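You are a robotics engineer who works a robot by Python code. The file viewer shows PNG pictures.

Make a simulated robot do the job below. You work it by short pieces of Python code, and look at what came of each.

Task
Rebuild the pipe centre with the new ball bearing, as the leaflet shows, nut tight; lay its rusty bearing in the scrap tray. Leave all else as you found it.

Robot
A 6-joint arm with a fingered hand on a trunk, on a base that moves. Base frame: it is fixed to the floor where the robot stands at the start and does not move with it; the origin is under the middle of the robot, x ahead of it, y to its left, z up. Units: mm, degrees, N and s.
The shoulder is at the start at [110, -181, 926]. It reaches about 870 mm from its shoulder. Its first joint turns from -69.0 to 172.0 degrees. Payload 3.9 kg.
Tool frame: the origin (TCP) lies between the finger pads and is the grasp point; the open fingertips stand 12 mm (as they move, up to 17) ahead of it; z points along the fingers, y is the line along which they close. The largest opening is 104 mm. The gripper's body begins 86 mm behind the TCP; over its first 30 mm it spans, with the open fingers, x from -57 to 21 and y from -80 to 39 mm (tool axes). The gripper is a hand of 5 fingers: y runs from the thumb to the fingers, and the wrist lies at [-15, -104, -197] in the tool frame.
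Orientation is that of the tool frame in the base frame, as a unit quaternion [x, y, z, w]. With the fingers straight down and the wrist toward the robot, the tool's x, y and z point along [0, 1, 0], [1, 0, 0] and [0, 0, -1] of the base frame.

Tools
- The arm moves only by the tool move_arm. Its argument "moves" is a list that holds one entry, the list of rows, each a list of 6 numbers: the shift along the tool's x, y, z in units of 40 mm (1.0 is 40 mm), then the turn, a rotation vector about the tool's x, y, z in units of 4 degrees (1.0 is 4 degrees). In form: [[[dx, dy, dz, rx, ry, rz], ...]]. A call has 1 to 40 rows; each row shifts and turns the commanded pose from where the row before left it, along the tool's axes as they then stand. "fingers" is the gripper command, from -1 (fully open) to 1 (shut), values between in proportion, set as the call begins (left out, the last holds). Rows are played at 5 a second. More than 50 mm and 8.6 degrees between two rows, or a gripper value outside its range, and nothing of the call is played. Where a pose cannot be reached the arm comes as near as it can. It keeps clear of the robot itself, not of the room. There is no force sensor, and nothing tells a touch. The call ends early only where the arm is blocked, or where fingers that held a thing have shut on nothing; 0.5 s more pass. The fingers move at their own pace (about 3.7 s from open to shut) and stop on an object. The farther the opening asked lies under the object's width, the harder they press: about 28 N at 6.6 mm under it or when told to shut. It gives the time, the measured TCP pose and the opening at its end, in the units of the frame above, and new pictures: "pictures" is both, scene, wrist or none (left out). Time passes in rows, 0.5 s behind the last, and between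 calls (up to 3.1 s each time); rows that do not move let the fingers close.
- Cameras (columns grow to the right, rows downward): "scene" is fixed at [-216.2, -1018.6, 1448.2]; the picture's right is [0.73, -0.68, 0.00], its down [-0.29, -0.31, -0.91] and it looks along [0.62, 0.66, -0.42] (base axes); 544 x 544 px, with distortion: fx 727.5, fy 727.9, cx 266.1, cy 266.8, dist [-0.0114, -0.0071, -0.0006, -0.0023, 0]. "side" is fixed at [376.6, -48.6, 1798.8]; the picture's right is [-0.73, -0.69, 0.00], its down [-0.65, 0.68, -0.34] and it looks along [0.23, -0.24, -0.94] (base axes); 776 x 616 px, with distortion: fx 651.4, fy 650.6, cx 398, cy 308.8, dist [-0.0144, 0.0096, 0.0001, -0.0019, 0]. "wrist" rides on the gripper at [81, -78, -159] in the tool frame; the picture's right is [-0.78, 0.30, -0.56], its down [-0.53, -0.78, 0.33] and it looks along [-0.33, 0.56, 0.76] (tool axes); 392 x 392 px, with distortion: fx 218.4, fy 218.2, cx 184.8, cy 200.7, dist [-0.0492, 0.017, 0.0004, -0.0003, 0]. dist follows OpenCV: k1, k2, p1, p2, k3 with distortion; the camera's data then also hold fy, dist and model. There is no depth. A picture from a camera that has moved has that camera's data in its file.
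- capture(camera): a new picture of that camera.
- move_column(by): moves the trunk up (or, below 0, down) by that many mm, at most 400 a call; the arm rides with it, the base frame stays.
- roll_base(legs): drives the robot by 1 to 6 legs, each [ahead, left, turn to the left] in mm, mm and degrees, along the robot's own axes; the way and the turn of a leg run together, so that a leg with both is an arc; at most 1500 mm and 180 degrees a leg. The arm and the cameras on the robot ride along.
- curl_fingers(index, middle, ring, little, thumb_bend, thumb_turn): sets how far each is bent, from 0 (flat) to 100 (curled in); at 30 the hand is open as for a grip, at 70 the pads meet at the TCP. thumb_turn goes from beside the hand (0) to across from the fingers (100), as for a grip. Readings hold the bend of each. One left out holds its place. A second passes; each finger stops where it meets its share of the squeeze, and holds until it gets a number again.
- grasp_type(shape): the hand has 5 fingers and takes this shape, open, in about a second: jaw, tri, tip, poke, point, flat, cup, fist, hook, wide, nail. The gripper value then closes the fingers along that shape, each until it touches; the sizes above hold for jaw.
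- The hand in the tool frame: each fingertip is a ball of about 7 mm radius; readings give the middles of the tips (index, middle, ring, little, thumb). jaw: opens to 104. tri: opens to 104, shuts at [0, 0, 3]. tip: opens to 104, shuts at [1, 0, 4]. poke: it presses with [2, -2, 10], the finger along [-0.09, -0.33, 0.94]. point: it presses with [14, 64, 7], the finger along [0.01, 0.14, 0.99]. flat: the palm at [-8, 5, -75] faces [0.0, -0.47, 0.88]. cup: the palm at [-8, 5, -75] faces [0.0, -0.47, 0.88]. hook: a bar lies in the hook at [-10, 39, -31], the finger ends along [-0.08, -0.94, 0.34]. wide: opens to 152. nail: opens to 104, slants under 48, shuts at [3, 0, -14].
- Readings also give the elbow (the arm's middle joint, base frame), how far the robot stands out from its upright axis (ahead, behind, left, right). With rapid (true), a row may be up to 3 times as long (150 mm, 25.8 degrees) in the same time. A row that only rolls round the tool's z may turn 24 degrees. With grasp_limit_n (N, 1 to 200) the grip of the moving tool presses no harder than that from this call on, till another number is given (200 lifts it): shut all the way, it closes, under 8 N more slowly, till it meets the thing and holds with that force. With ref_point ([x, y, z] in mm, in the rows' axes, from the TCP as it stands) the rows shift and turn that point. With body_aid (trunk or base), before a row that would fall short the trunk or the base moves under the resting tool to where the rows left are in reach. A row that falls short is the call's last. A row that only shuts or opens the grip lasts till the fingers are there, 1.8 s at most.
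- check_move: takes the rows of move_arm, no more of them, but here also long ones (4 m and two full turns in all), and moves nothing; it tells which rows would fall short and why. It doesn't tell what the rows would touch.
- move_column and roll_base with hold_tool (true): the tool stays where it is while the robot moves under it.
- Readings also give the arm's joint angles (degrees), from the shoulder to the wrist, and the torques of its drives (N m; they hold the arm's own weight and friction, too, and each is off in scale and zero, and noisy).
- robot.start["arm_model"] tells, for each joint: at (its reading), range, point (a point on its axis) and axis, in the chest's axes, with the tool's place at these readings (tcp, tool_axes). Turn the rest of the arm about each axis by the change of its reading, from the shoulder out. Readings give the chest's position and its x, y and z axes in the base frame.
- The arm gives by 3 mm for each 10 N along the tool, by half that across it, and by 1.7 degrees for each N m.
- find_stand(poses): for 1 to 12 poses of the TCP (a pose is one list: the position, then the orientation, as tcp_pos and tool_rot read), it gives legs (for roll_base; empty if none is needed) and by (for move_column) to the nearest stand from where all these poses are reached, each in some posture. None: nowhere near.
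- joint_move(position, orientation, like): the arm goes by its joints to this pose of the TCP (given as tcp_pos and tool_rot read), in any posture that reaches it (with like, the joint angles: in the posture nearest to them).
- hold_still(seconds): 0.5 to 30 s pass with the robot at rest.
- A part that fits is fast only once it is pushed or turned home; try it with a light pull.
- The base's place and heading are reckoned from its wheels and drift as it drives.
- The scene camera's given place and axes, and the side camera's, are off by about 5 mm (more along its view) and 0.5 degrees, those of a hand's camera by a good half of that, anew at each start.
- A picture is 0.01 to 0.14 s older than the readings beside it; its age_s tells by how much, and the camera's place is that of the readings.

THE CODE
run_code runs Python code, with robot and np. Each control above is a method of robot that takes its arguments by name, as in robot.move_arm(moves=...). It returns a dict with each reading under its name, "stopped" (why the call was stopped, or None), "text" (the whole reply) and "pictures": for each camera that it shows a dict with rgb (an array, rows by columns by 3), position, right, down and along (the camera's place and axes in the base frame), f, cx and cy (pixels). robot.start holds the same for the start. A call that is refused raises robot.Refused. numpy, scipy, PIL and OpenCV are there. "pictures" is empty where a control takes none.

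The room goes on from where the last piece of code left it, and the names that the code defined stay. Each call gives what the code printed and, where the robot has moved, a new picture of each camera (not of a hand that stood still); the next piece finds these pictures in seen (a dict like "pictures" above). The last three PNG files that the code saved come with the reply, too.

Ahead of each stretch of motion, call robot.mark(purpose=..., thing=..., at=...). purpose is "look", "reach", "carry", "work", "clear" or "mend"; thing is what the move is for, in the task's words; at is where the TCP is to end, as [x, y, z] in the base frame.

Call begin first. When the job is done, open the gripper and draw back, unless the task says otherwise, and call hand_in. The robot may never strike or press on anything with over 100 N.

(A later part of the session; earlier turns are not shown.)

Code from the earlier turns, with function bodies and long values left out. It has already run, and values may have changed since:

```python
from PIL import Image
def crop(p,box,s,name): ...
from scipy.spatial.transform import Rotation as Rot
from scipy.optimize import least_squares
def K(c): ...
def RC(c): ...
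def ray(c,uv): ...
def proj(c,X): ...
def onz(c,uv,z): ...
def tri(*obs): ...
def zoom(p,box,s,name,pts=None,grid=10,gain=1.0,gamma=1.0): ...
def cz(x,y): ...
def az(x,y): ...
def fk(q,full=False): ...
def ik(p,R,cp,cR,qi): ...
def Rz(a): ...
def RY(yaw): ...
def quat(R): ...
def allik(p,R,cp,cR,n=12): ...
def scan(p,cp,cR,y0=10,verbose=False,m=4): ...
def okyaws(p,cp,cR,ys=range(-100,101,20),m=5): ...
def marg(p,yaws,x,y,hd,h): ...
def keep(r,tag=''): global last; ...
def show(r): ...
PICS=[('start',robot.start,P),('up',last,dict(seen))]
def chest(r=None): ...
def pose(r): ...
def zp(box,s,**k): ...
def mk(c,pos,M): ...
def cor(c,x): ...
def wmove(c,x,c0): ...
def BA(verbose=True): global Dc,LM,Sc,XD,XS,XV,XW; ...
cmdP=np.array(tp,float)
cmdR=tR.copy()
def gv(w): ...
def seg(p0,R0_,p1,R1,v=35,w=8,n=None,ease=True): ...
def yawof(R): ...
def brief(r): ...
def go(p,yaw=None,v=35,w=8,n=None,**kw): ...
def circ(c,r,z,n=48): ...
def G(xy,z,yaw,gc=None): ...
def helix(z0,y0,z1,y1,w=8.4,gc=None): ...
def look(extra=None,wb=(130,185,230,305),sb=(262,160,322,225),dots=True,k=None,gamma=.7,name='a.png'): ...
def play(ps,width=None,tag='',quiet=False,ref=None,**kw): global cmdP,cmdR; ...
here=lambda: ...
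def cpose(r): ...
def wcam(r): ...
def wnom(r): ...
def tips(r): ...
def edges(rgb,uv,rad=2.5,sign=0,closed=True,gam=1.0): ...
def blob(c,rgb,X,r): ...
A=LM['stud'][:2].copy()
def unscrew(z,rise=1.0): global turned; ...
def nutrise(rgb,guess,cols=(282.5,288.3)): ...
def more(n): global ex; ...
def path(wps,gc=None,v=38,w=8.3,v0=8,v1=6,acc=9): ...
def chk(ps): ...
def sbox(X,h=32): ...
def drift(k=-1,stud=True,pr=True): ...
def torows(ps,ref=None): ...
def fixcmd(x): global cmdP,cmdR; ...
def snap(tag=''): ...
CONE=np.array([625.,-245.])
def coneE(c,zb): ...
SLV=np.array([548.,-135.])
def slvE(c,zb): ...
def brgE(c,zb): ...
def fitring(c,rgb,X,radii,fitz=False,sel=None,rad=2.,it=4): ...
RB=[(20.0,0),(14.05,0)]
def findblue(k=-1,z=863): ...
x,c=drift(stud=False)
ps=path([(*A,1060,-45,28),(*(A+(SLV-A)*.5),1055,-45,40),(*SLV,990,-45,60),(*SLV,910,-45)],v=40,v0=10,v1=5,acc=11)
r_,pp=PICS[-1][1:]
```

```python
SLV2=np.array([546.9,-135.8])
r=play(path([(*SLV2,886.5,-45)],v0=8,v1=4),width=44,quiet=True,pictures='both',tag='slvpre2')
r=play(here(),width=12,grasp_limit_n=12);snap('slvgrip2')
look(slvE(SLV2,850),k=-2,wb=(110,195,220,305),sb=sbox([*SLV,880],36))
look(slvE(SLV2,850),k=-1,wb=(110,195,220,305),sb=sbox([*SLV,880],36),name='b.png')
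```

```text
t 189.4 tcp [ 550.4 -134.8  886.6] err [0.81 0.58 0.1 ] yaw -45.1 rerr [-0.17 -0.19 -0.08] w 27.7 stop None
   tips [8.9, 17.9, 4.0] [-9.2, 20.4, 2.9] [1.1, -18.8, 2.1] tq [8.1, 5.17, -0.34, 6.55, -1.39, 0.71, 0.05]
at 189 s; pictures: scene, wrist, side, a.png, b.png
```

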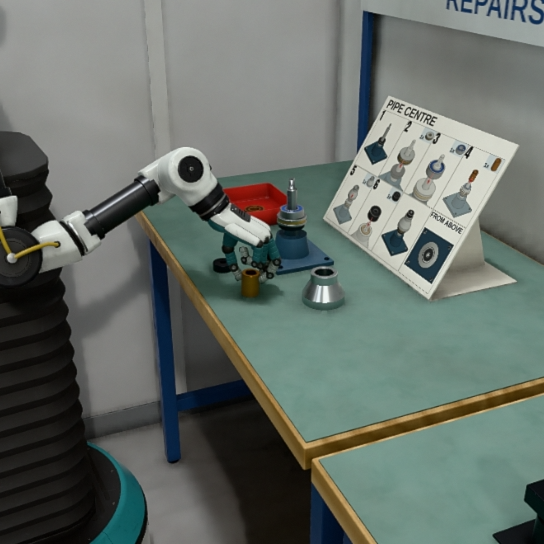

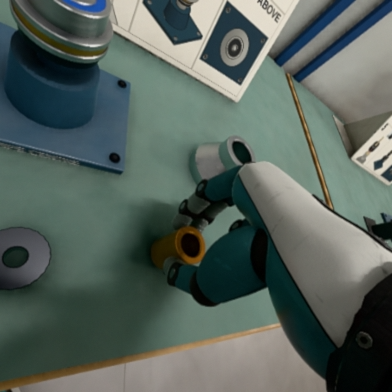

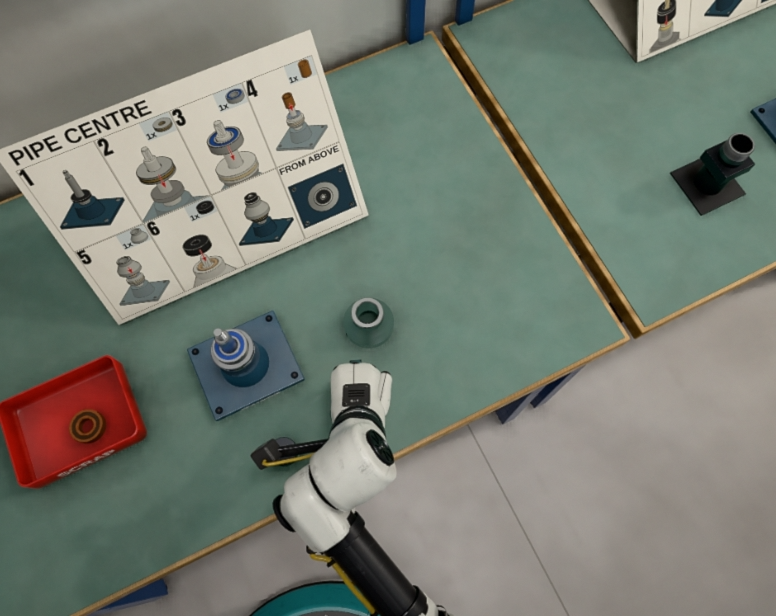

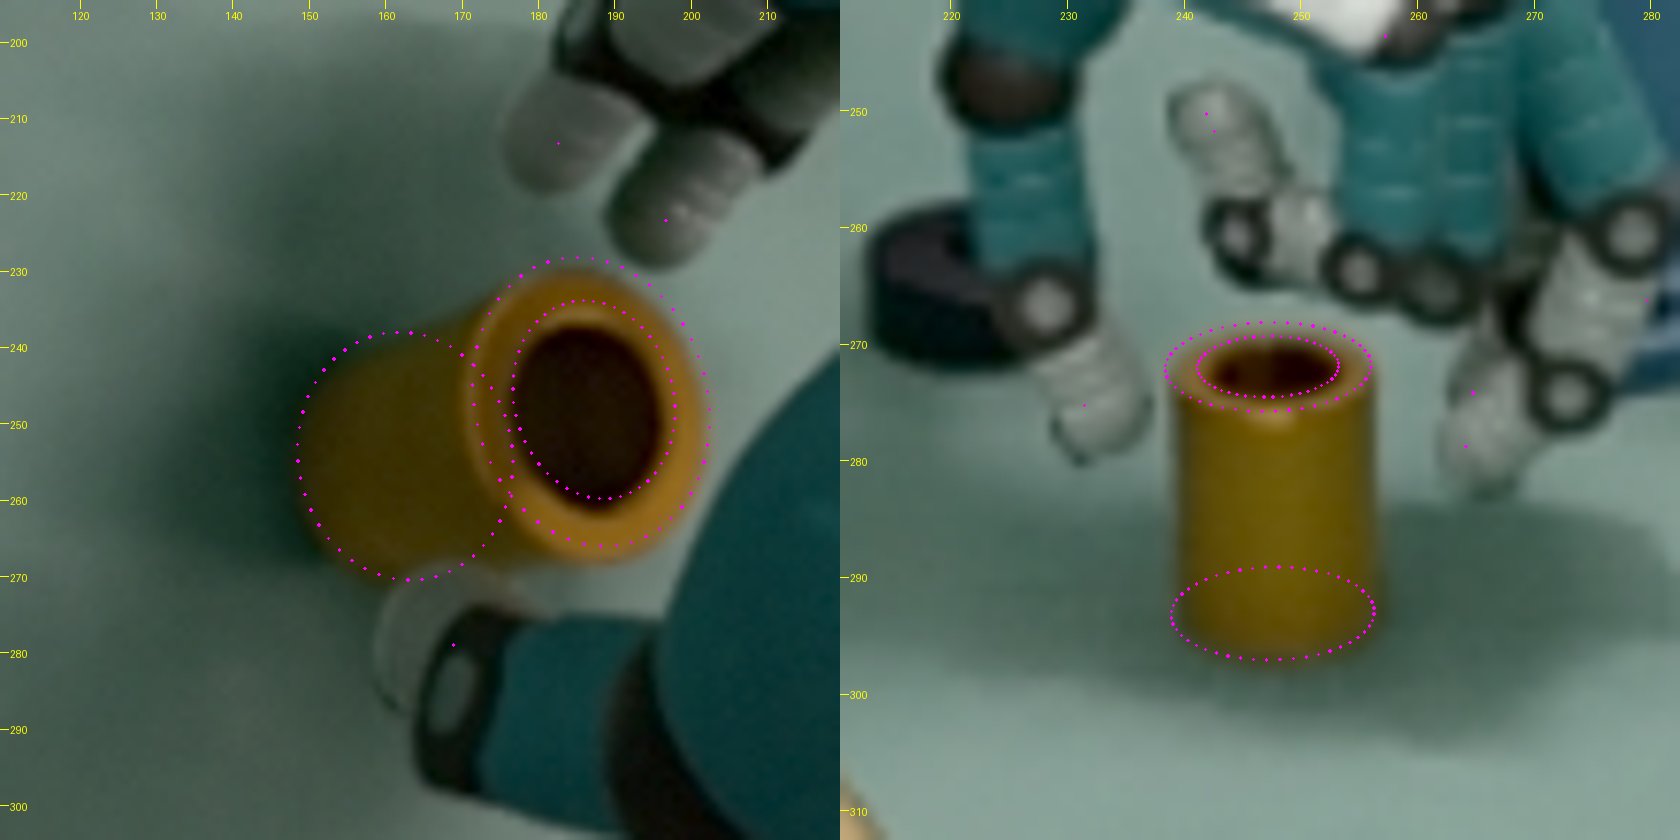

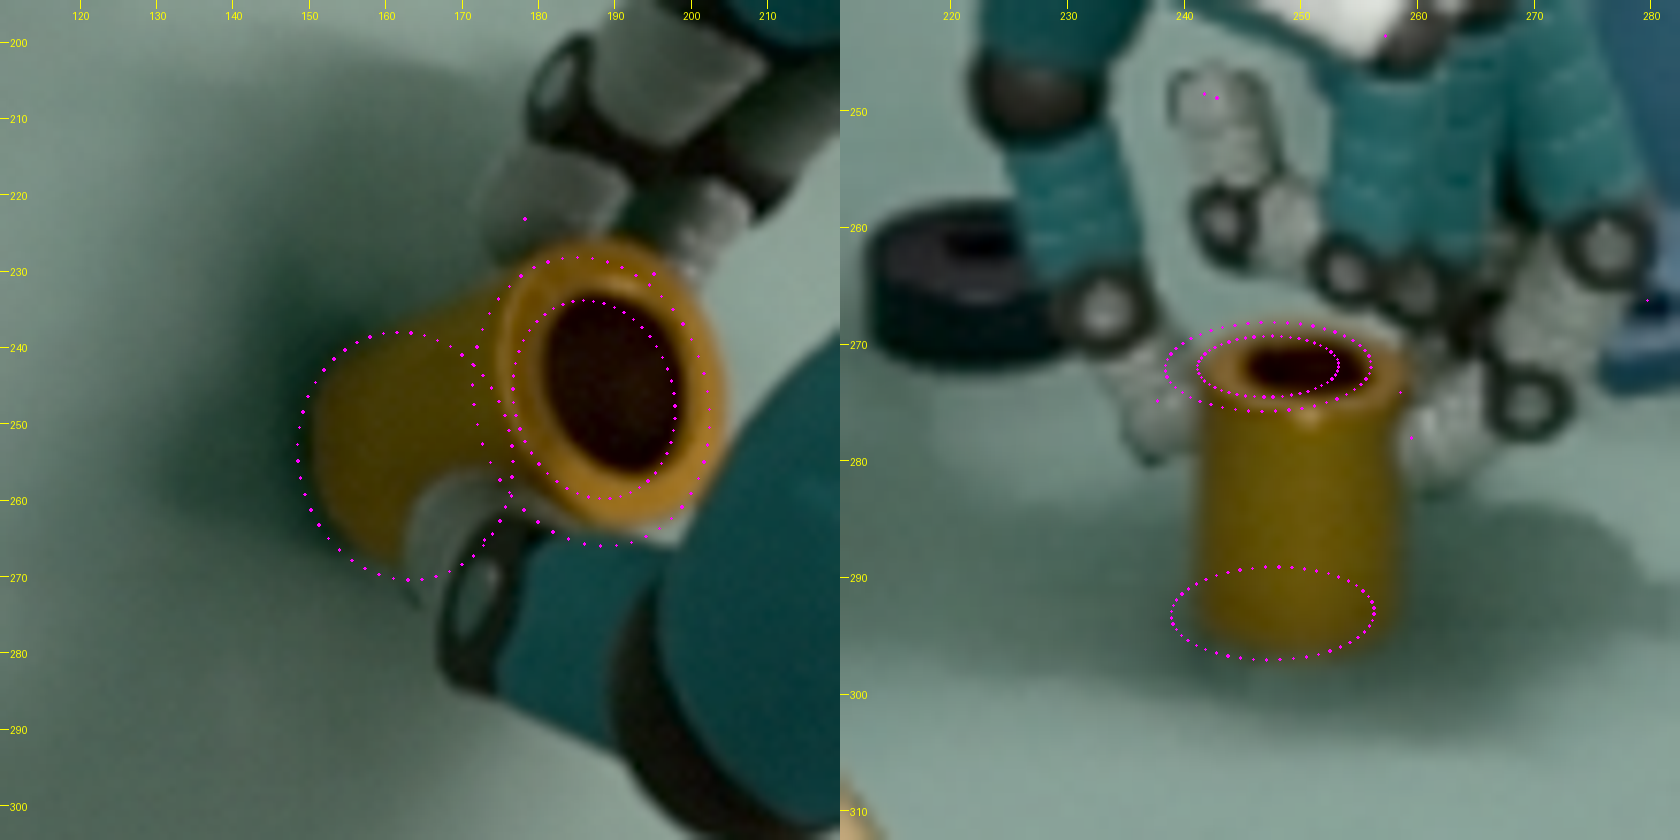

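```python
robot.mark(purpose='carry',thing='bronze sleeve of the pipe centre',at=[*A.tolist(),989])
GC=np.array([-2.5,1.0,0]);c0=(cmdP+cmdR@GC)[:2]
ps=path([(*c0,985,-45,60),(*(A+(SLV-A)*.5),1062,-45,40),(*A,1070,-45,20),(*A,1056,-45)],v=34,v0=4,v1=3,acc=8);assert chk(ps)
r=play(ps);snap('slvover');x,c=drift(stud=False)
look(slvE(A,1020),k=-1,wb=(110,195,220,305),sb=(252,135,332,215))
```

```text
rows 16 min [  -1.   -3.    0.   95.  -21. -108.   20.] max [ 40.  25.   0. 122.   5. -81.  37.] err 0.0
t 193.8 tcp [ 717.6  -71.9 1055.3] err [ 1.39  0.97 -0.7 ] yaw -45.1 rerr [-0.17 -0.19 -0.08] w 25.2 stop None
   tips [7.6, 15.9, 3.1] [-7.5, 20.4, 3.9] [0.1, -19.9, 2.8] tq [16.67, 0.19, -0.49, 5.72, -0.95, 0.76, 0.03]
drift [ 0.54 -1.16 -0.28 -0.13 -0.22  0.06] ['b1', 'b2', 'b3', 'b4'] res [ 0.12  0.01  0.06 -0.11  0.01  0.05 -0.29  0.03]
at 194 s; pictures: scene, wrist, side, a.png
```

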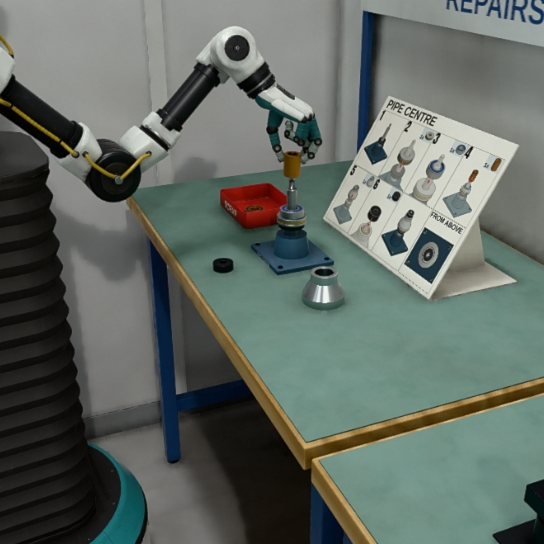

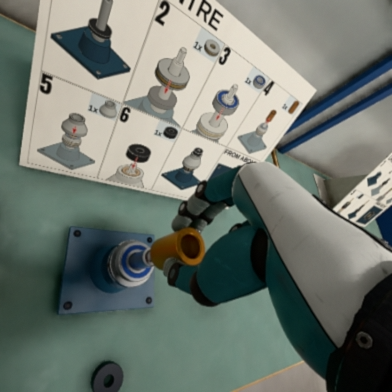

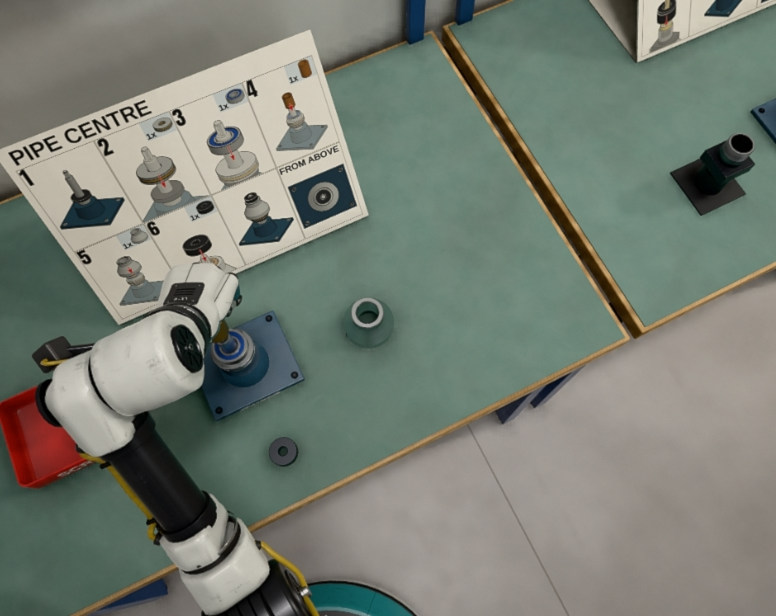

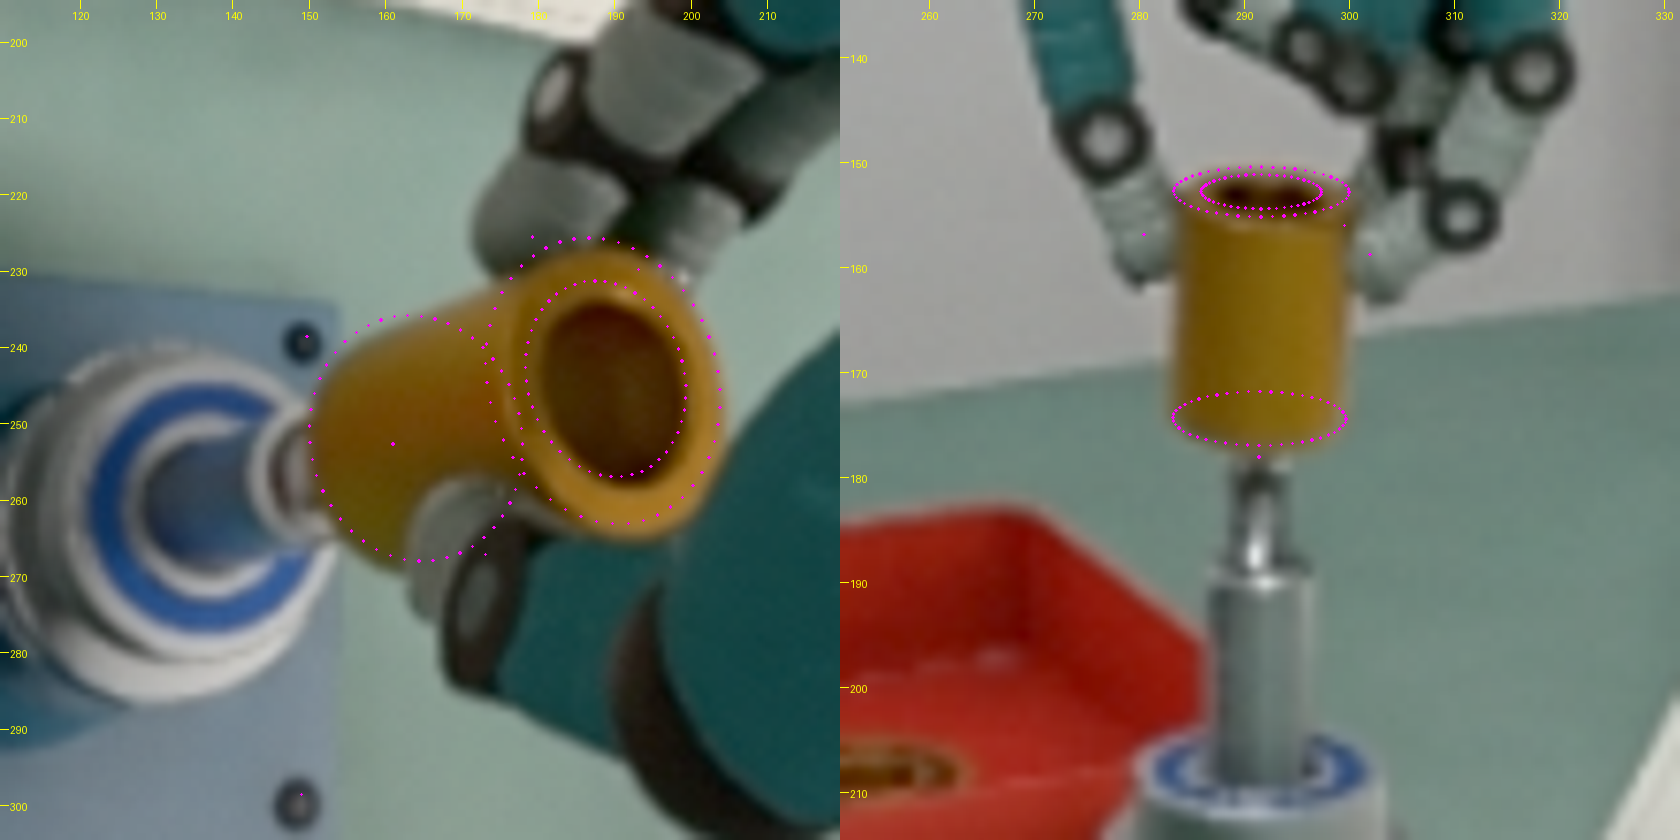

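```python
def pk(tag): return [i for i,p in enumerate(PICS) if p[0]==tag][-1]
def feat(c,x,f,N=40):
    """x: bottom centre xyz, lean dx/dz, dy/dz in degrees"""
    ax=np.array([np.radians(x[3]),np.radians(x[4]),1.]);ax/=np.linalg.norm(ax);b=np.array(x[:3])
    v=np.array(c['position'])-b;e1=v-ax*(v@ax);d=np.linalg.norm(e1);e1/=d;e2=np.cross(ax,e1)
    if f[0]=='arc':
        a=np.radians(np.linspace(f[3],f[4],N));return b+ax*f[2]+f[1]*(np.outer(np.cos(a),e1)+np.outer(np.sin(a),e2))
    a=np.arccos(f[1]/d)*f[4];return b+np.outer(np.linspace(f[2],f[3],N//2),ax)+f[1]*(np.cos(a)*e1+np.sin(a)*e2)
def fitbody(views,x0,feats,d0,dsig,tsig=10,name=None,boxes=None):
    x=np.r_[x0,d0].astype(float)
    for it in range(5):
        obs=[]
        for vi,(c,rgb,sel) in enumerate(views):
            for fi,f in enumerate(feats(x[5:])[vi]):
                uv=proj(c,feat(c,x,f));e,n,st=edges(rgb,uv,(2.2,1.8,1.3,1.,1.)[it],closed=False);ok=(st>10)&sel(uv);obs.append((vi,fi,e,n,ok))
        def F(x):
            fs=feats(x[5:])
            return np.concatenate([np.sum((proj(views[vi][0],feat(views[vi][0],x,fs[vi][fi]))-e)*n,1)[ok] for vi,fi,e,n,ok in obs]+[np.repeat((x[5:]-d0)/dsig*.1,20),np.repeat(x[3:5]/tsig*.1,20)])
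        s=least_squares(F,x,loss='soft_l1',f_scale=.2);x=s.x
    if name:
        ims=[zoom(rgb,bx,840/(bx[3]-bx[1]),None,pts=np.concatenate([(lambda u:u[sel(u)])(proj(c,feat(c,x,f))) for f in feats(x[5:])[vi]]),gamma=.7) for vi,((c,rgb,sel),bx) in enumerate(zip(views,boxes))]
        im=Image.new('RGB',(sum(i.width for i in ims),840));im.paste(ims[0],(0,0));im.paste(ims[1],(ims[0].width,0));im.save(name)
    return x,round(float(np.median(np.abs(s.fun))),2)
def slvF(d):
    R,L,rb=d
    return [[('arc',rb,L,0,351),('arc',R-.3,L,100,260),('arc',R-.3,0,-75,75),('sil',R,3,L-3,1),('sil',R,3,L-3,-1)],
            [('arc',R-.3,0,-70,70),('sil',R,3,L-16,1),('sil',R,3,L-16,-1),('arc',R-.3,L,130,230)]]
selW=lambda uv:~(((uv[:,0]>161)&(uv[:,0]<183)&(uv[:,1]>257))|((uv[:,0]>199)&(uv[:,1]>250)))
selA=lambda uv:np.ones(len(uv),bool)
def fitslv(k,zb,d0,dsig,stud=False,name=None,tsig=10):
    x,c=drift(k,stud=stud,pr=False);pp=PICS[k][2]
    return fitbody([(c,pp['wrist']['rgb'],selW),(Sc,pp['scene']['rgb'],selA)],[*A,zb,0,0],slvF,np.array(d0),dsig,tsig,name,[(120,205,220,295),sbox([*A,zb+20],25)])
k=pk('slvpre2');pp=PICS[k][2];x,c=drift(k,stud=False)
print(fitbody([(c,pp['wrist']['rgb'],selA),(Sc,pp['scene']['rgb'],selA)],[*SLV2,850,0,0],slvF,np.array([15.5,41.5,10.7]),2.))
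print(A)
print(fitslv(pk('slvup'),1026,[15.5,41.5,10.7],2.,name='a.png'))
print(fitslv(pk('slvover'),1019,[15.5,41.5,10.7],2.,name='b.png'))
```

```text
drift [ 1.86 -0.68  0.7  -0.16 -0.23  0.07] ['b2', 'b3'] res [ 0.06 -0.02 -0.07  0.  ]
(array([ 547.18, -137.9 ,  848.83,    0.15,    1.44,   16.2 ,   41.23,   10.18]), 0.1)
[715.15 -75.35]
(array([ 714.09,  -74.85, 1026.68,   -0.71,   -1.07,   15.81,   40.97,   10.98]), 0.06)
(array([ 714.26,  -74.52, 1019.66,    0.24,   -5.31,   15.58,   41.75,   11.39]), 0.07)
at 194 s; pictures: a.png, b.png
```

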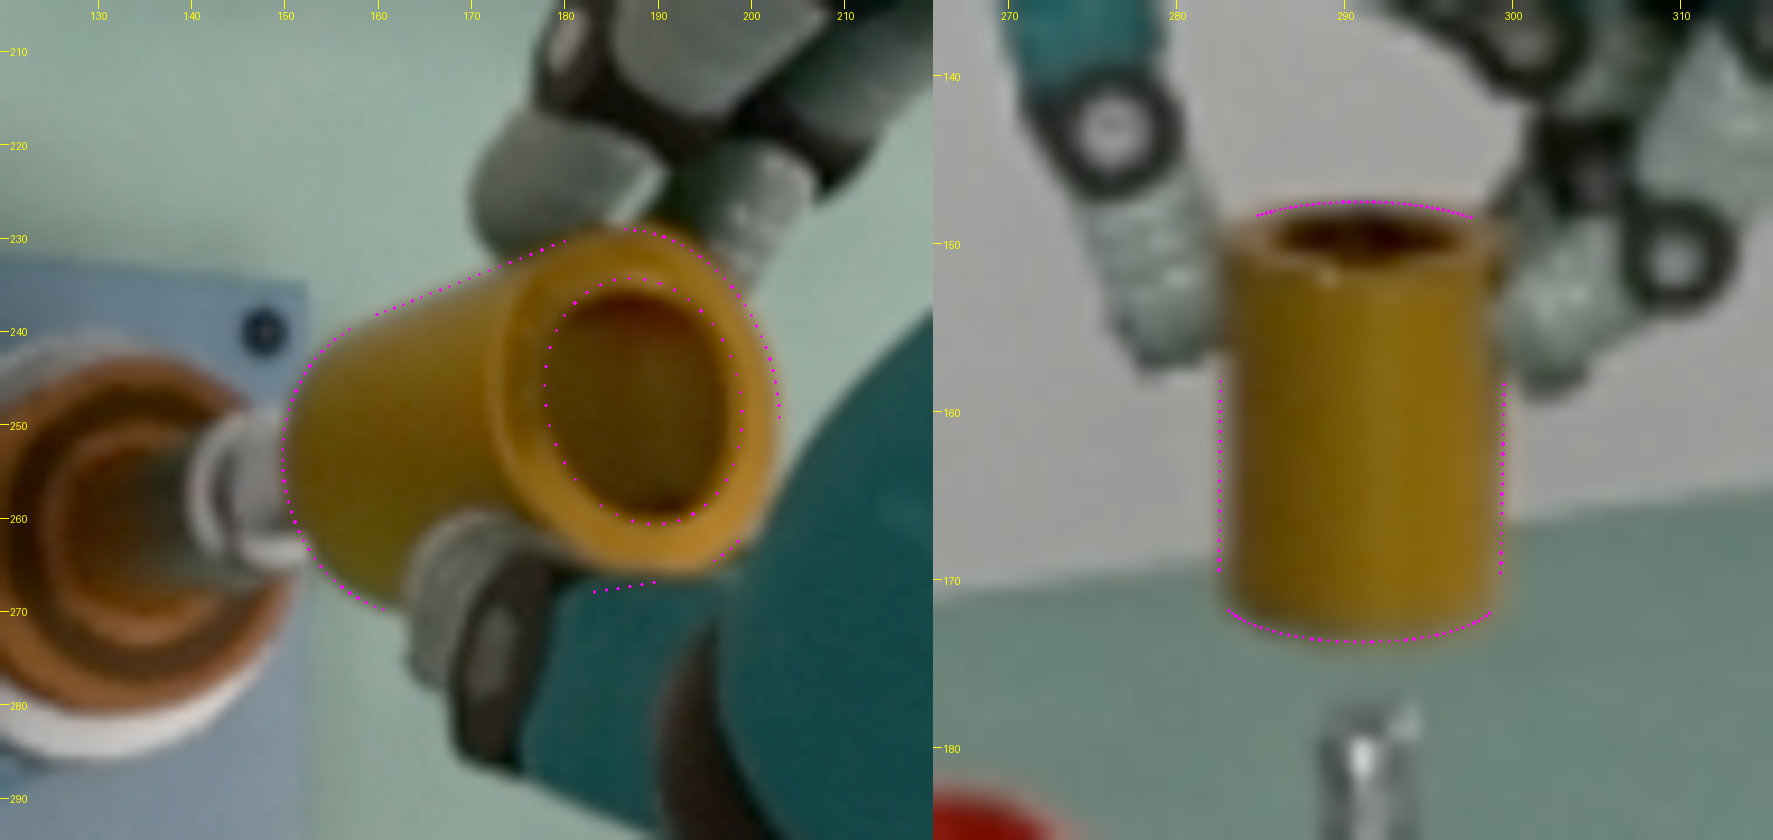

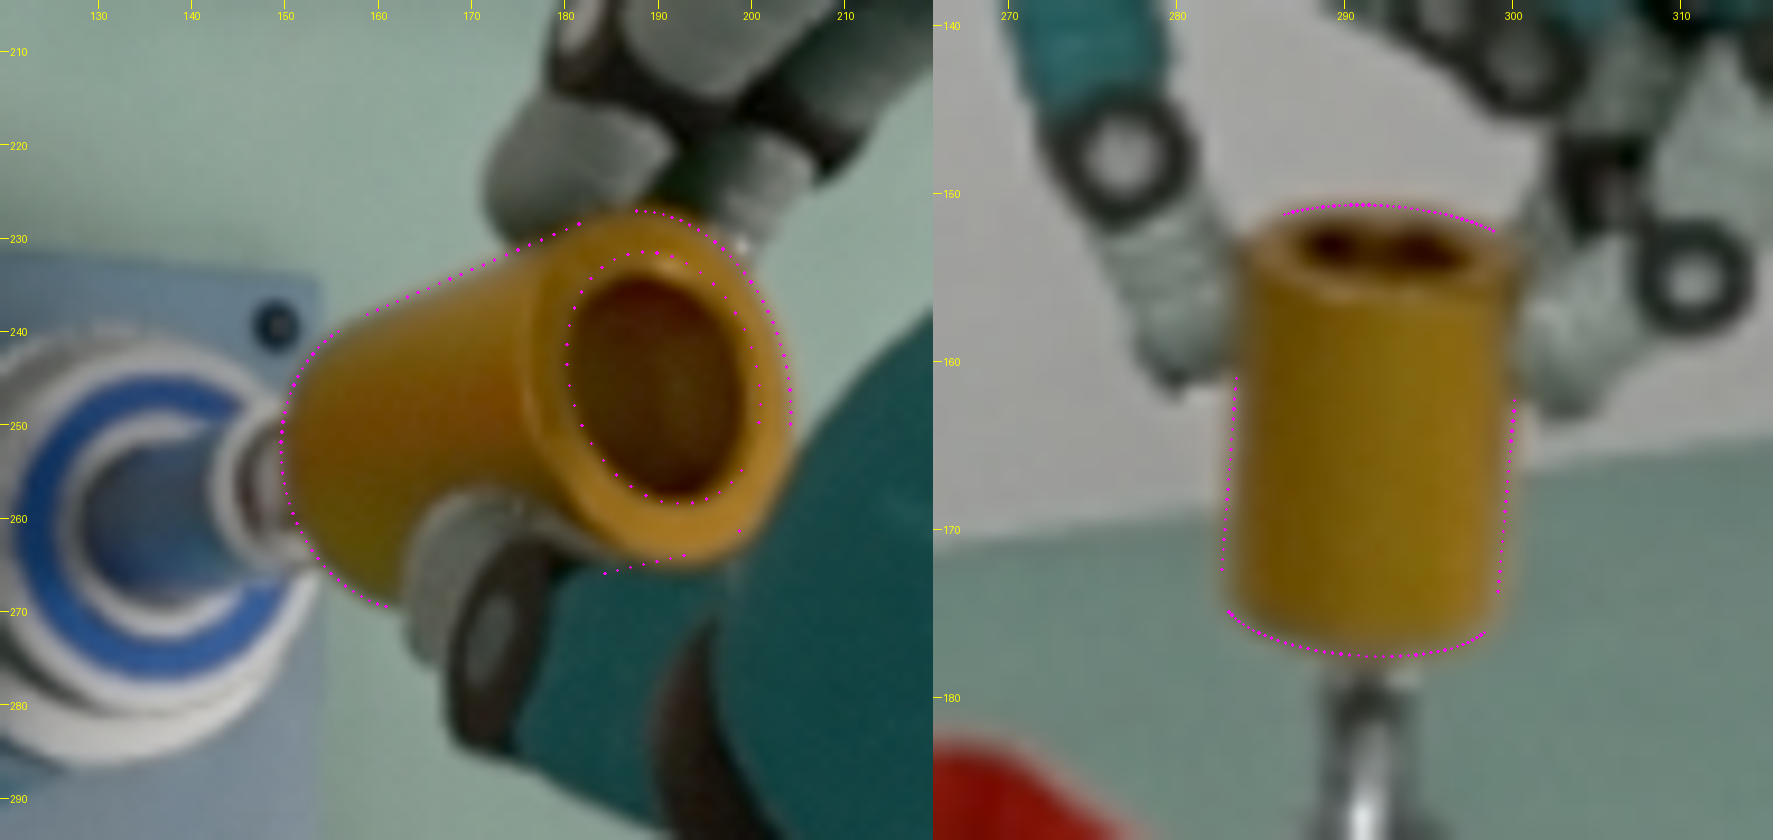

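```python
def regrasp(xb,x):
    """part pose xb in the world + true hand offset x -> part's bottom centre in the tool, hand rotation that makes it plumb"""
    fixcmd(x)
    gb=cmdR.T@(np.array(xb[:3])-cmdP)
    a=np.array([np.radians(xb[3]),np.radians(xb[4]),1.]);a/=np.linalg.norm(a)
    return gb,Rot.from_rotvec(np.cross(a,[0,0,1])).as_matrix()@cmdR
x,c=drift(stud=False)
gb,Rs=regrasp([714.3,-74.8,1019.7,0.4,-4.6],x*[1,1,1,.5,.5,.5]);print(gb)
Rh=cmdR@Rot.from_rotvec(Rot.from_matrix(cmdR.T@Rs).as_rotvec()*.5).as_matrix()
ps=[G(A,1018.5,Rh,gb)]+[G(A,z,Rs,gb) for z in (1016,1012,1006,1001,997.5,995.5)];assert chk(ps)
r=play(ps);snap('slvsh');x,c=drift(stud=False)
print(fitslv(-1,995.5,[15.7,41.4,11.1],.5,name='a.png'),A)
```

```text
drift [ 0.54 -1.16 -0.28 -0.13 -0.22  0.06] ['b1', 'b2', 'b3', 'b4'] res [ 0.12  0.01  0.06 -0.11  0.01  0.05 -0.29  0.03]
[-2.3  -1.27 36.02]
rows 7 min [ 35.  -6.   0.  95. -27. -98.  19.] max [ 38.  -5.   0.  96. -24. -93.  20.] err 0.0
t 195.6 tcp [ 717.   -69.4 1032.8] err [-0.35  2.3   1.44] yaw -44.8 rerr [0.14 0.01 0.04] w 25.2 stop None
   tips [7.6, 15.9, 3.1] [-7.5, 20.4, 3.9] [2.0, -19.5, 2.8] tq [16.66, -0.46, -0.35, 5.85, -1.12, 0.88, 0.08]
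drift [-0.48  1.07 -0.28  0.19  0.07  0.06] ['b1', 'b2', 'b3', 'b4'] res [ 0.11  0.    0.23 -0.05 -0.16  0.59 -0.24 -0.13]
(array([714.74, -73.32, 995.8 ,  -0.49,  -1.26,  15.57,  41.57,  11.22]), 0.1) [715.15 -75.35]
at 196 s; pictures: scene, wrist, side, a.png
```

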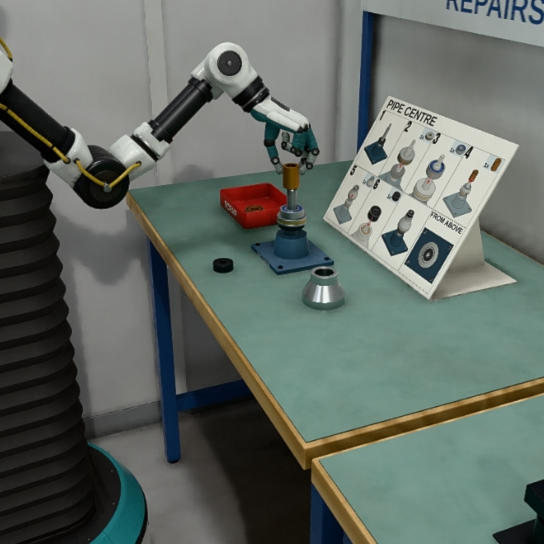

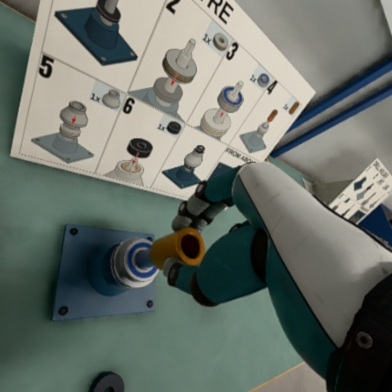

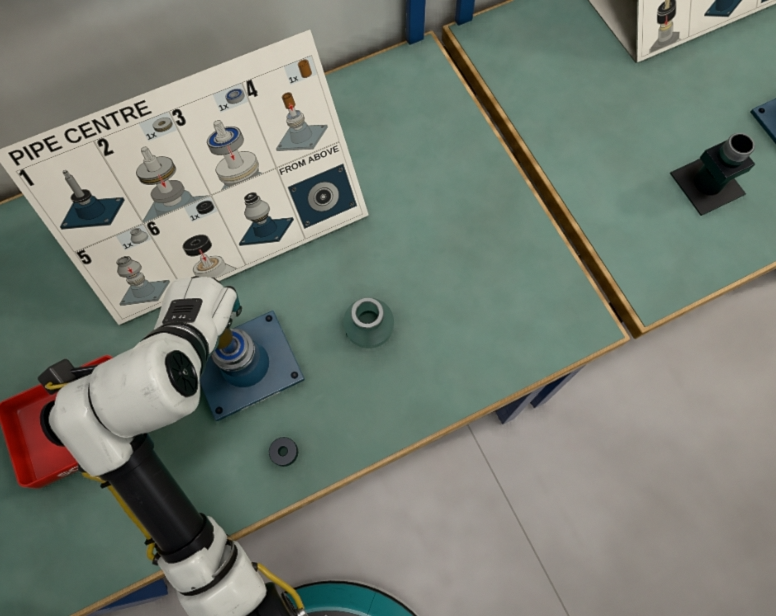

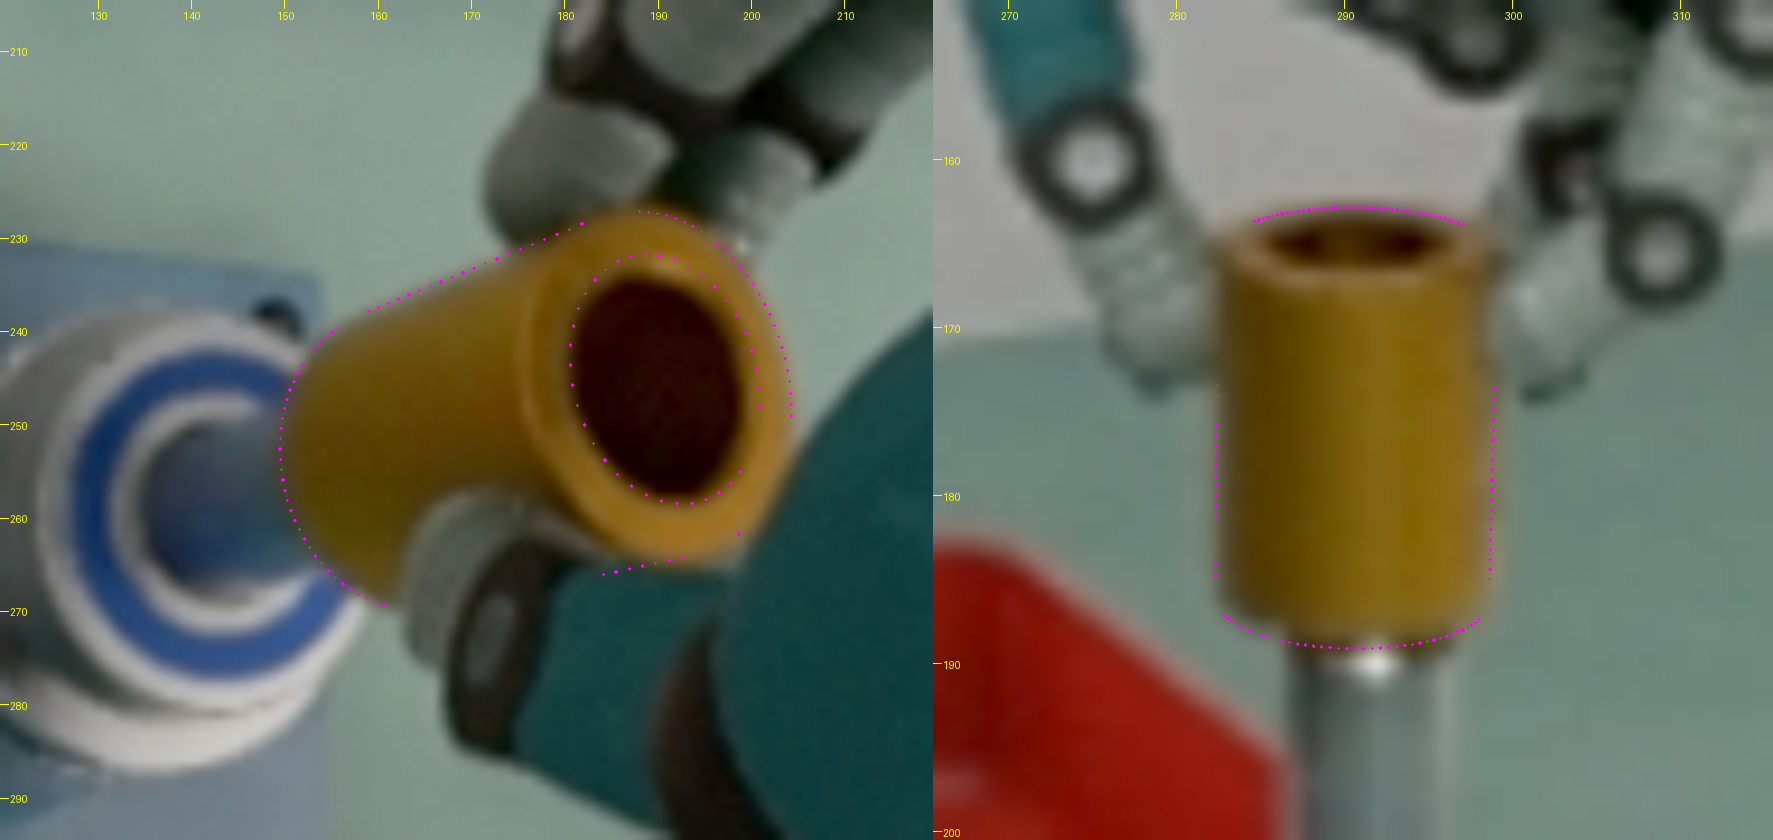

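```python
gb,Rs=regrasp([714.8,-73.7,995.8,-0.2,-.6],x*[1,1,1,.5,.5,.5])
r=play([G(A,z,Rs,gb) for z in (995,993.5,992,990.5,989,987.5,986)]);snap('slvin');x,c=drift(stud=False)
print(fitslv(-1,986.5,[15.7,41.4,11.1],.5,name='a.png'),A)
```

```text
t 197.4 tcp [ 717.8  -70.8 1020.2] err [ 0.46  1.11 -1.05] yaw -44.9 rerr [ 0.13 -0.2  -0.1 ] w 25.2 stop None
   tips [7.6, 15.9, 3.1] [-7.5, 20.4, 3.9] [1.4, -21.2, 3.6] tq [16.01, -1.11, -0.34, 5.69, -1.21, 0.98, 0.11]
drift [ 0.31 -0.02 -0.25  0.12 -0.16  0.09] ['b1', 'b2', 'b3', 'b4'] res [ 0.13  0.01 -0.02  0.01  0.02 -1.11 -0.16  0.18]
(array([715.71, -74.89, 985.44,  -1.18,   1.05,  15.52,  42.37,  10.6 ]), 0.11) [715.15 -75.35]
at 197 s; pictures: scene, wrist, side, a.png
```

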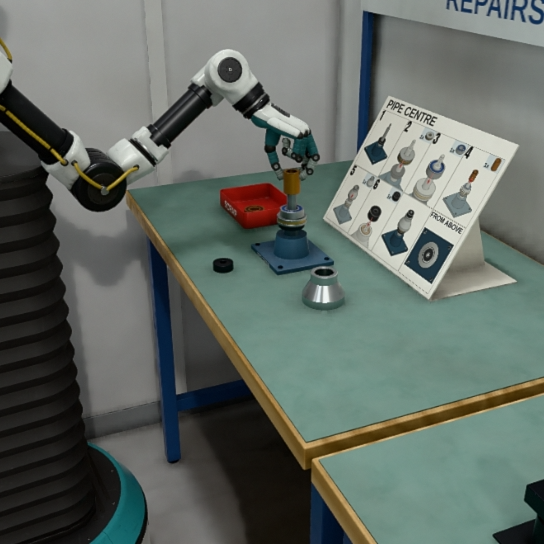

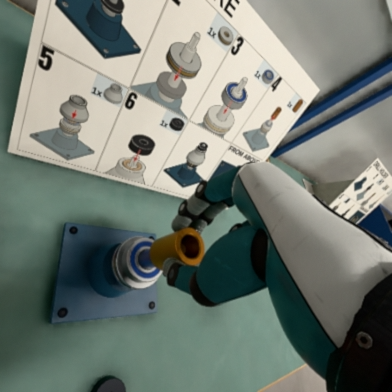

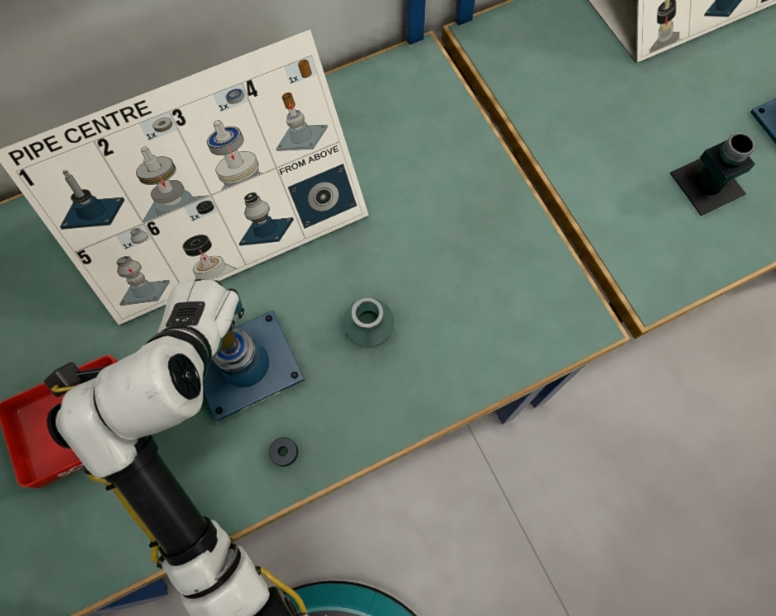

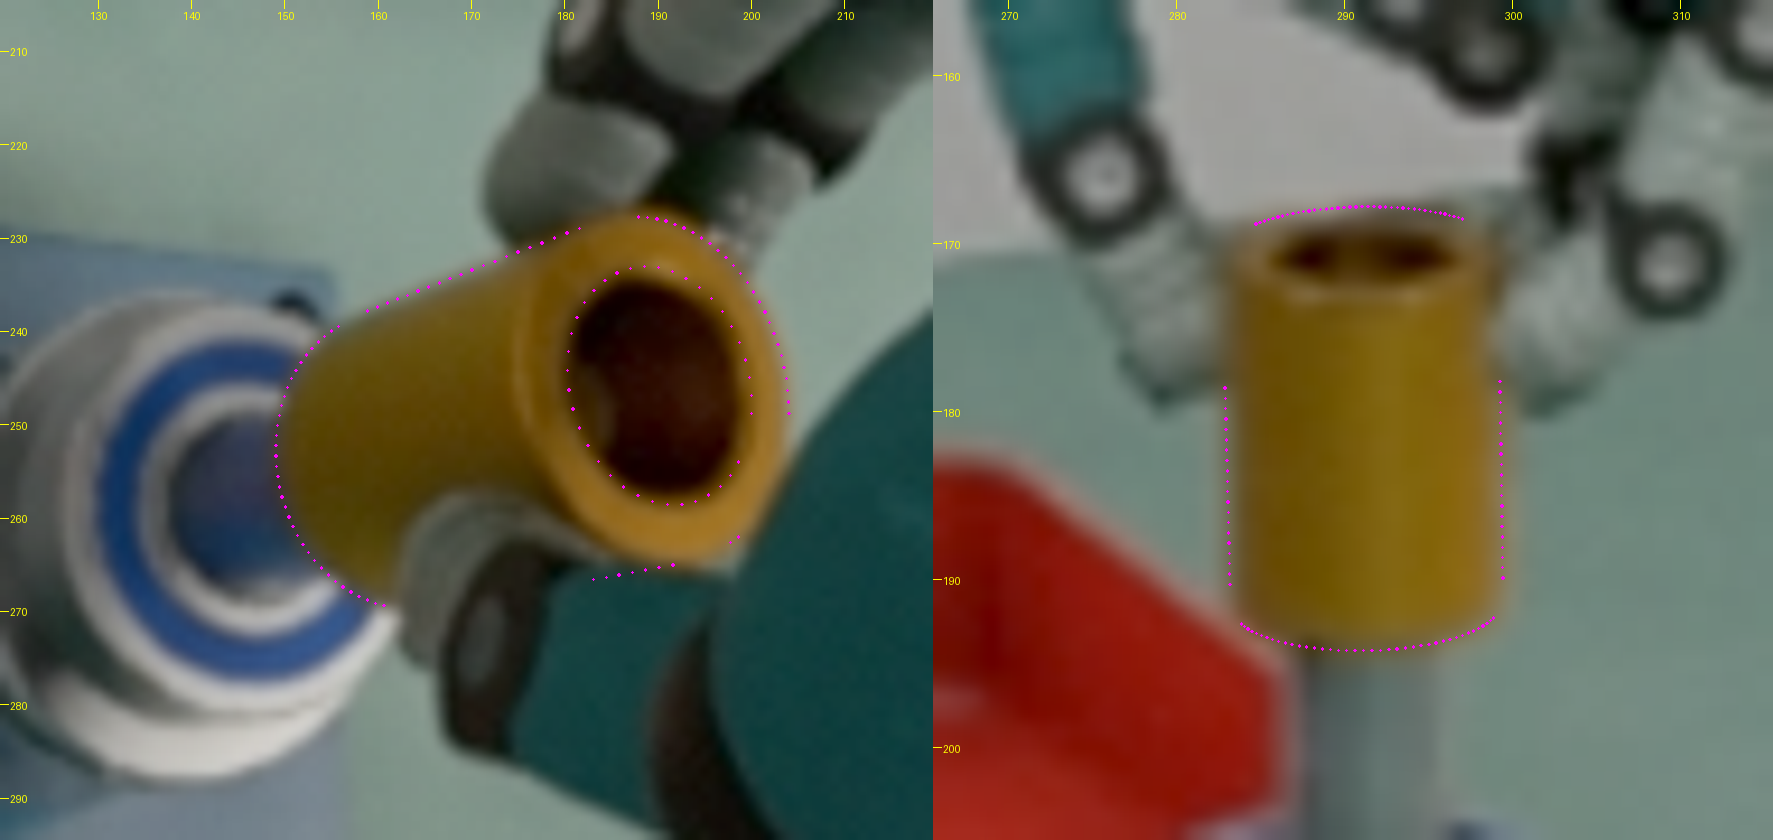

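```python
r=play([G(A,z,Rs,gb) for z in (984,981,977,972,967,962,958,955,952.8,951.2)]);snap('slvseat');x,c=drift()
look(slvE(A,952),k=-1,wb=(110,195,220,305),sb=(252,165,332,245))
```

```text
t 199.6 tcp [717.6 -71.1 988.3] err [0.26 0.81 1.85] yaw -44.8 rerr [ 0.14 -0.19  0.  ] w 24.4 stop None
   tips [7.6, 15.9, 3.1] [-7.5, 20.4, 3.9] [0.7, -20.5, 2.7] tq [14.08, -2.1, -0.56, 4.99, -0.79, 0.34, 0.11]
drift [-0.02 -0.3   2.55  0.17 -0.23  0.04] ['b1', 'b2', 'b4', 'stud'] res [ 0.04 -0.1  -0.05 -0.1  -0.33  0.21  0.15  0.02]
at 200 s; pictures: scene, wrist, side, a.png
```

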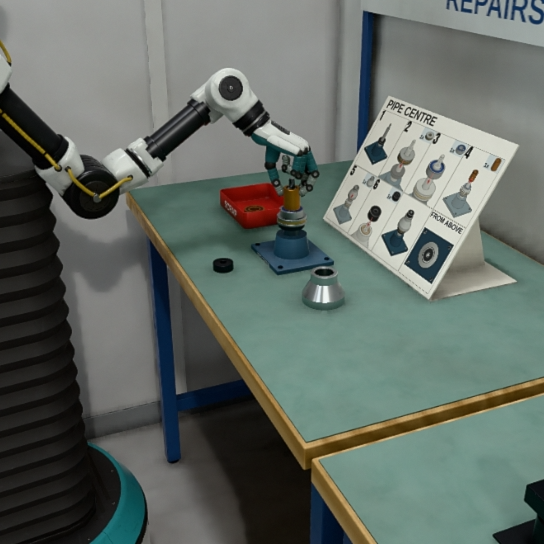

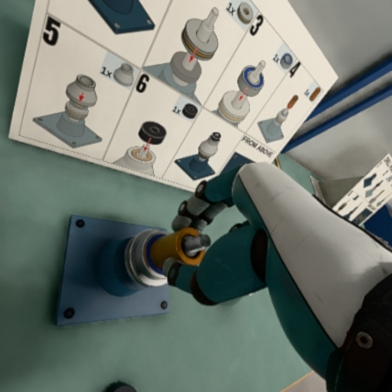

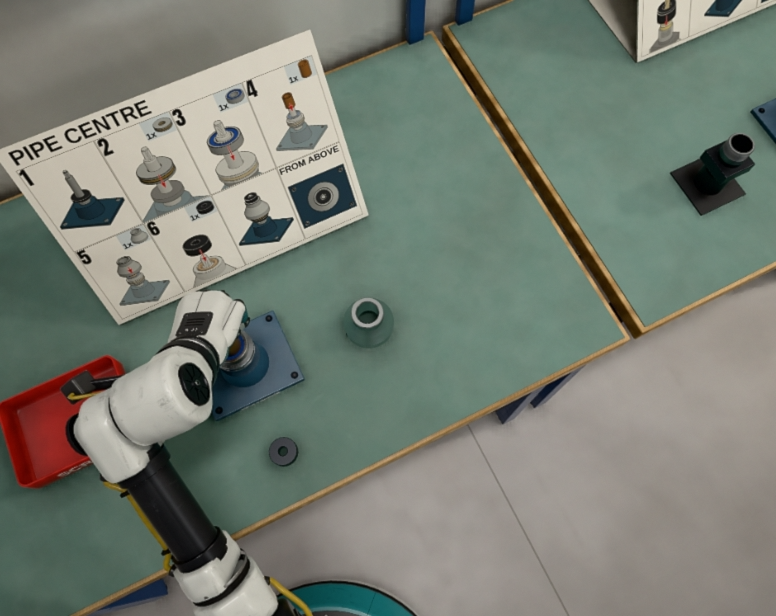

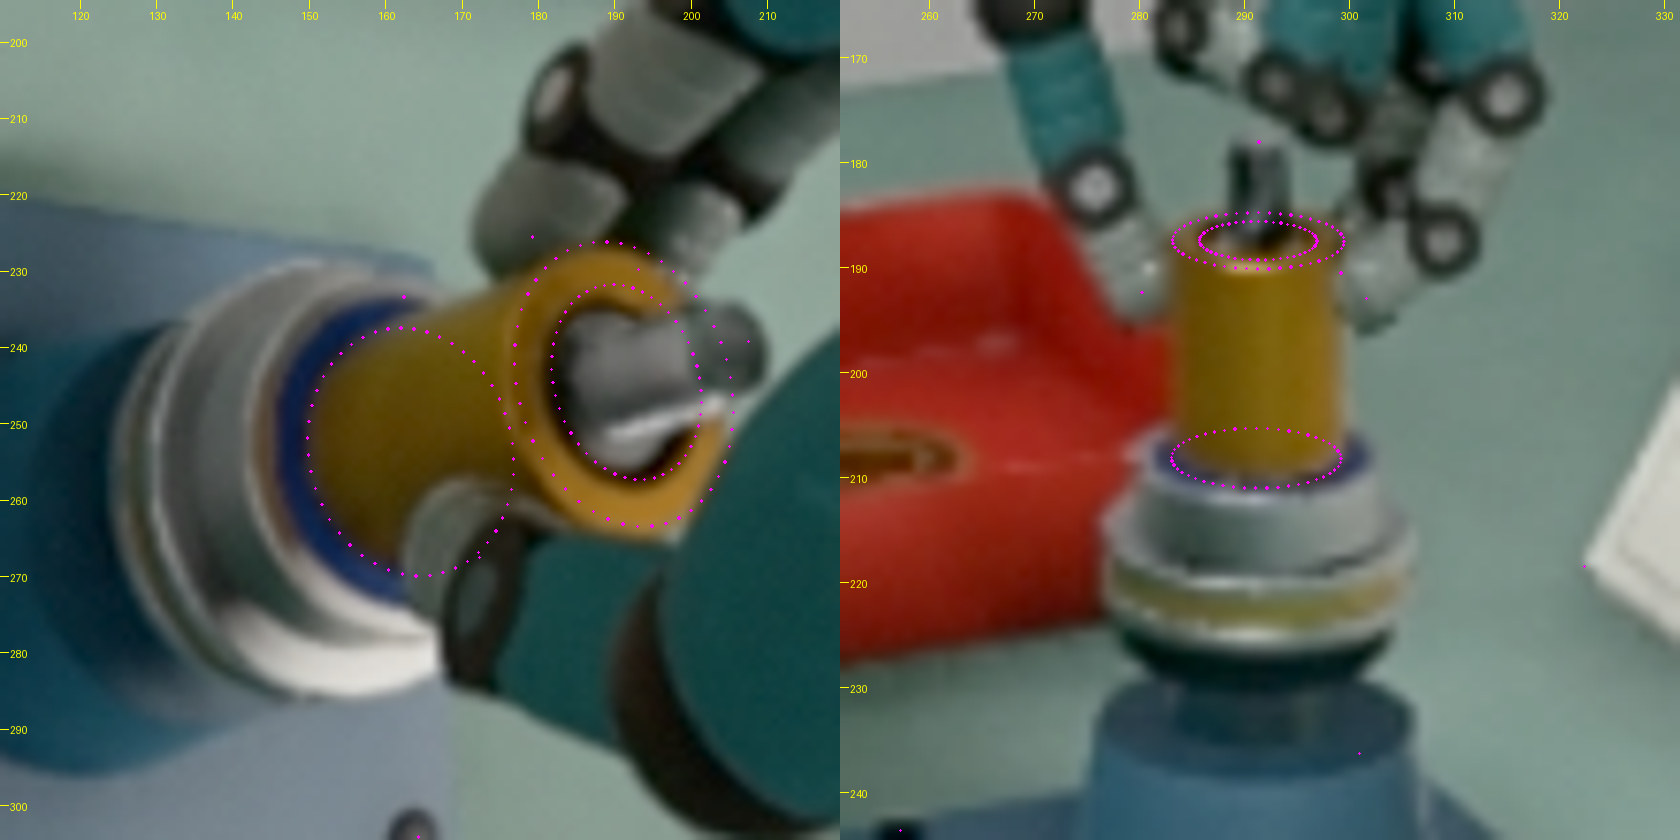

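```python
robot.mark(purpose='clear',thing='bronze sleeve of the pipe centre',at=[*A.tolist(),1040])
r=play([G(A,953,Rs,gb)]*4,width=56,quiet=True)
robot.mark(purpose='reach',thing='cone of the pipe centre',at=[*CONE.tolist(),900.5])
GC=np.array([-2.3,-.8,0])
ps=path([(*A,1058,-45,28),(*(A+(CONE-A)*.5),1052,-45,40),(*CONE,1000,-45,60),(*CONE,924,-45)],v=40,v0=10,v1=5,acc=11)
dR=Rot.from_matrix(cmdR@RY(-45).T).as_rotvec()
ps=[(p,Rot.from_rotvec(dR*max(0,1-(i+1)/5)).as_matrix()@R) for i,(p,R) in enumerate(ps)];assert chk(ps)
r=play(ps,width=62);snap('conehover2')
r_,pp=PICS[-1][1:]
print(fitring(wcam(r_),pp['wrist']['rgb'],[*CONE,904.3],[(16.2,0)],rad=2.5))
look(coneE(CONE,850.3),k=-1,wb=(90,185,230,325),sb=sbox([*CONE,895],42))
```

```text
rows 14 min [  20.   -5.    0.   90.  -26. -101.   21.] max [ 38.  30.   0.  99.  12. -77.  28.] err 0.0
t 204.2 tcp [ 629.1 -242.6  924.8] err [1.91 1.34 0.8 ] yaw -45.0 rerr [-0.15  0.06  0.03] w 61.9 stop None
   tips [10.1, 37.4, 4.2] [-8.1, 38.0, 4.7] [0.2, -39.5, 3.7] tq [13.23, 7.56, -0.41, 5.58, -1.24, 0.76, 0.04]
(array([ 623.13, -245.48,  904.3 ]), array([16.59]), np.float64(0.17), 68)
at 204 s; pictures: scene, wrist, side, a.png
```

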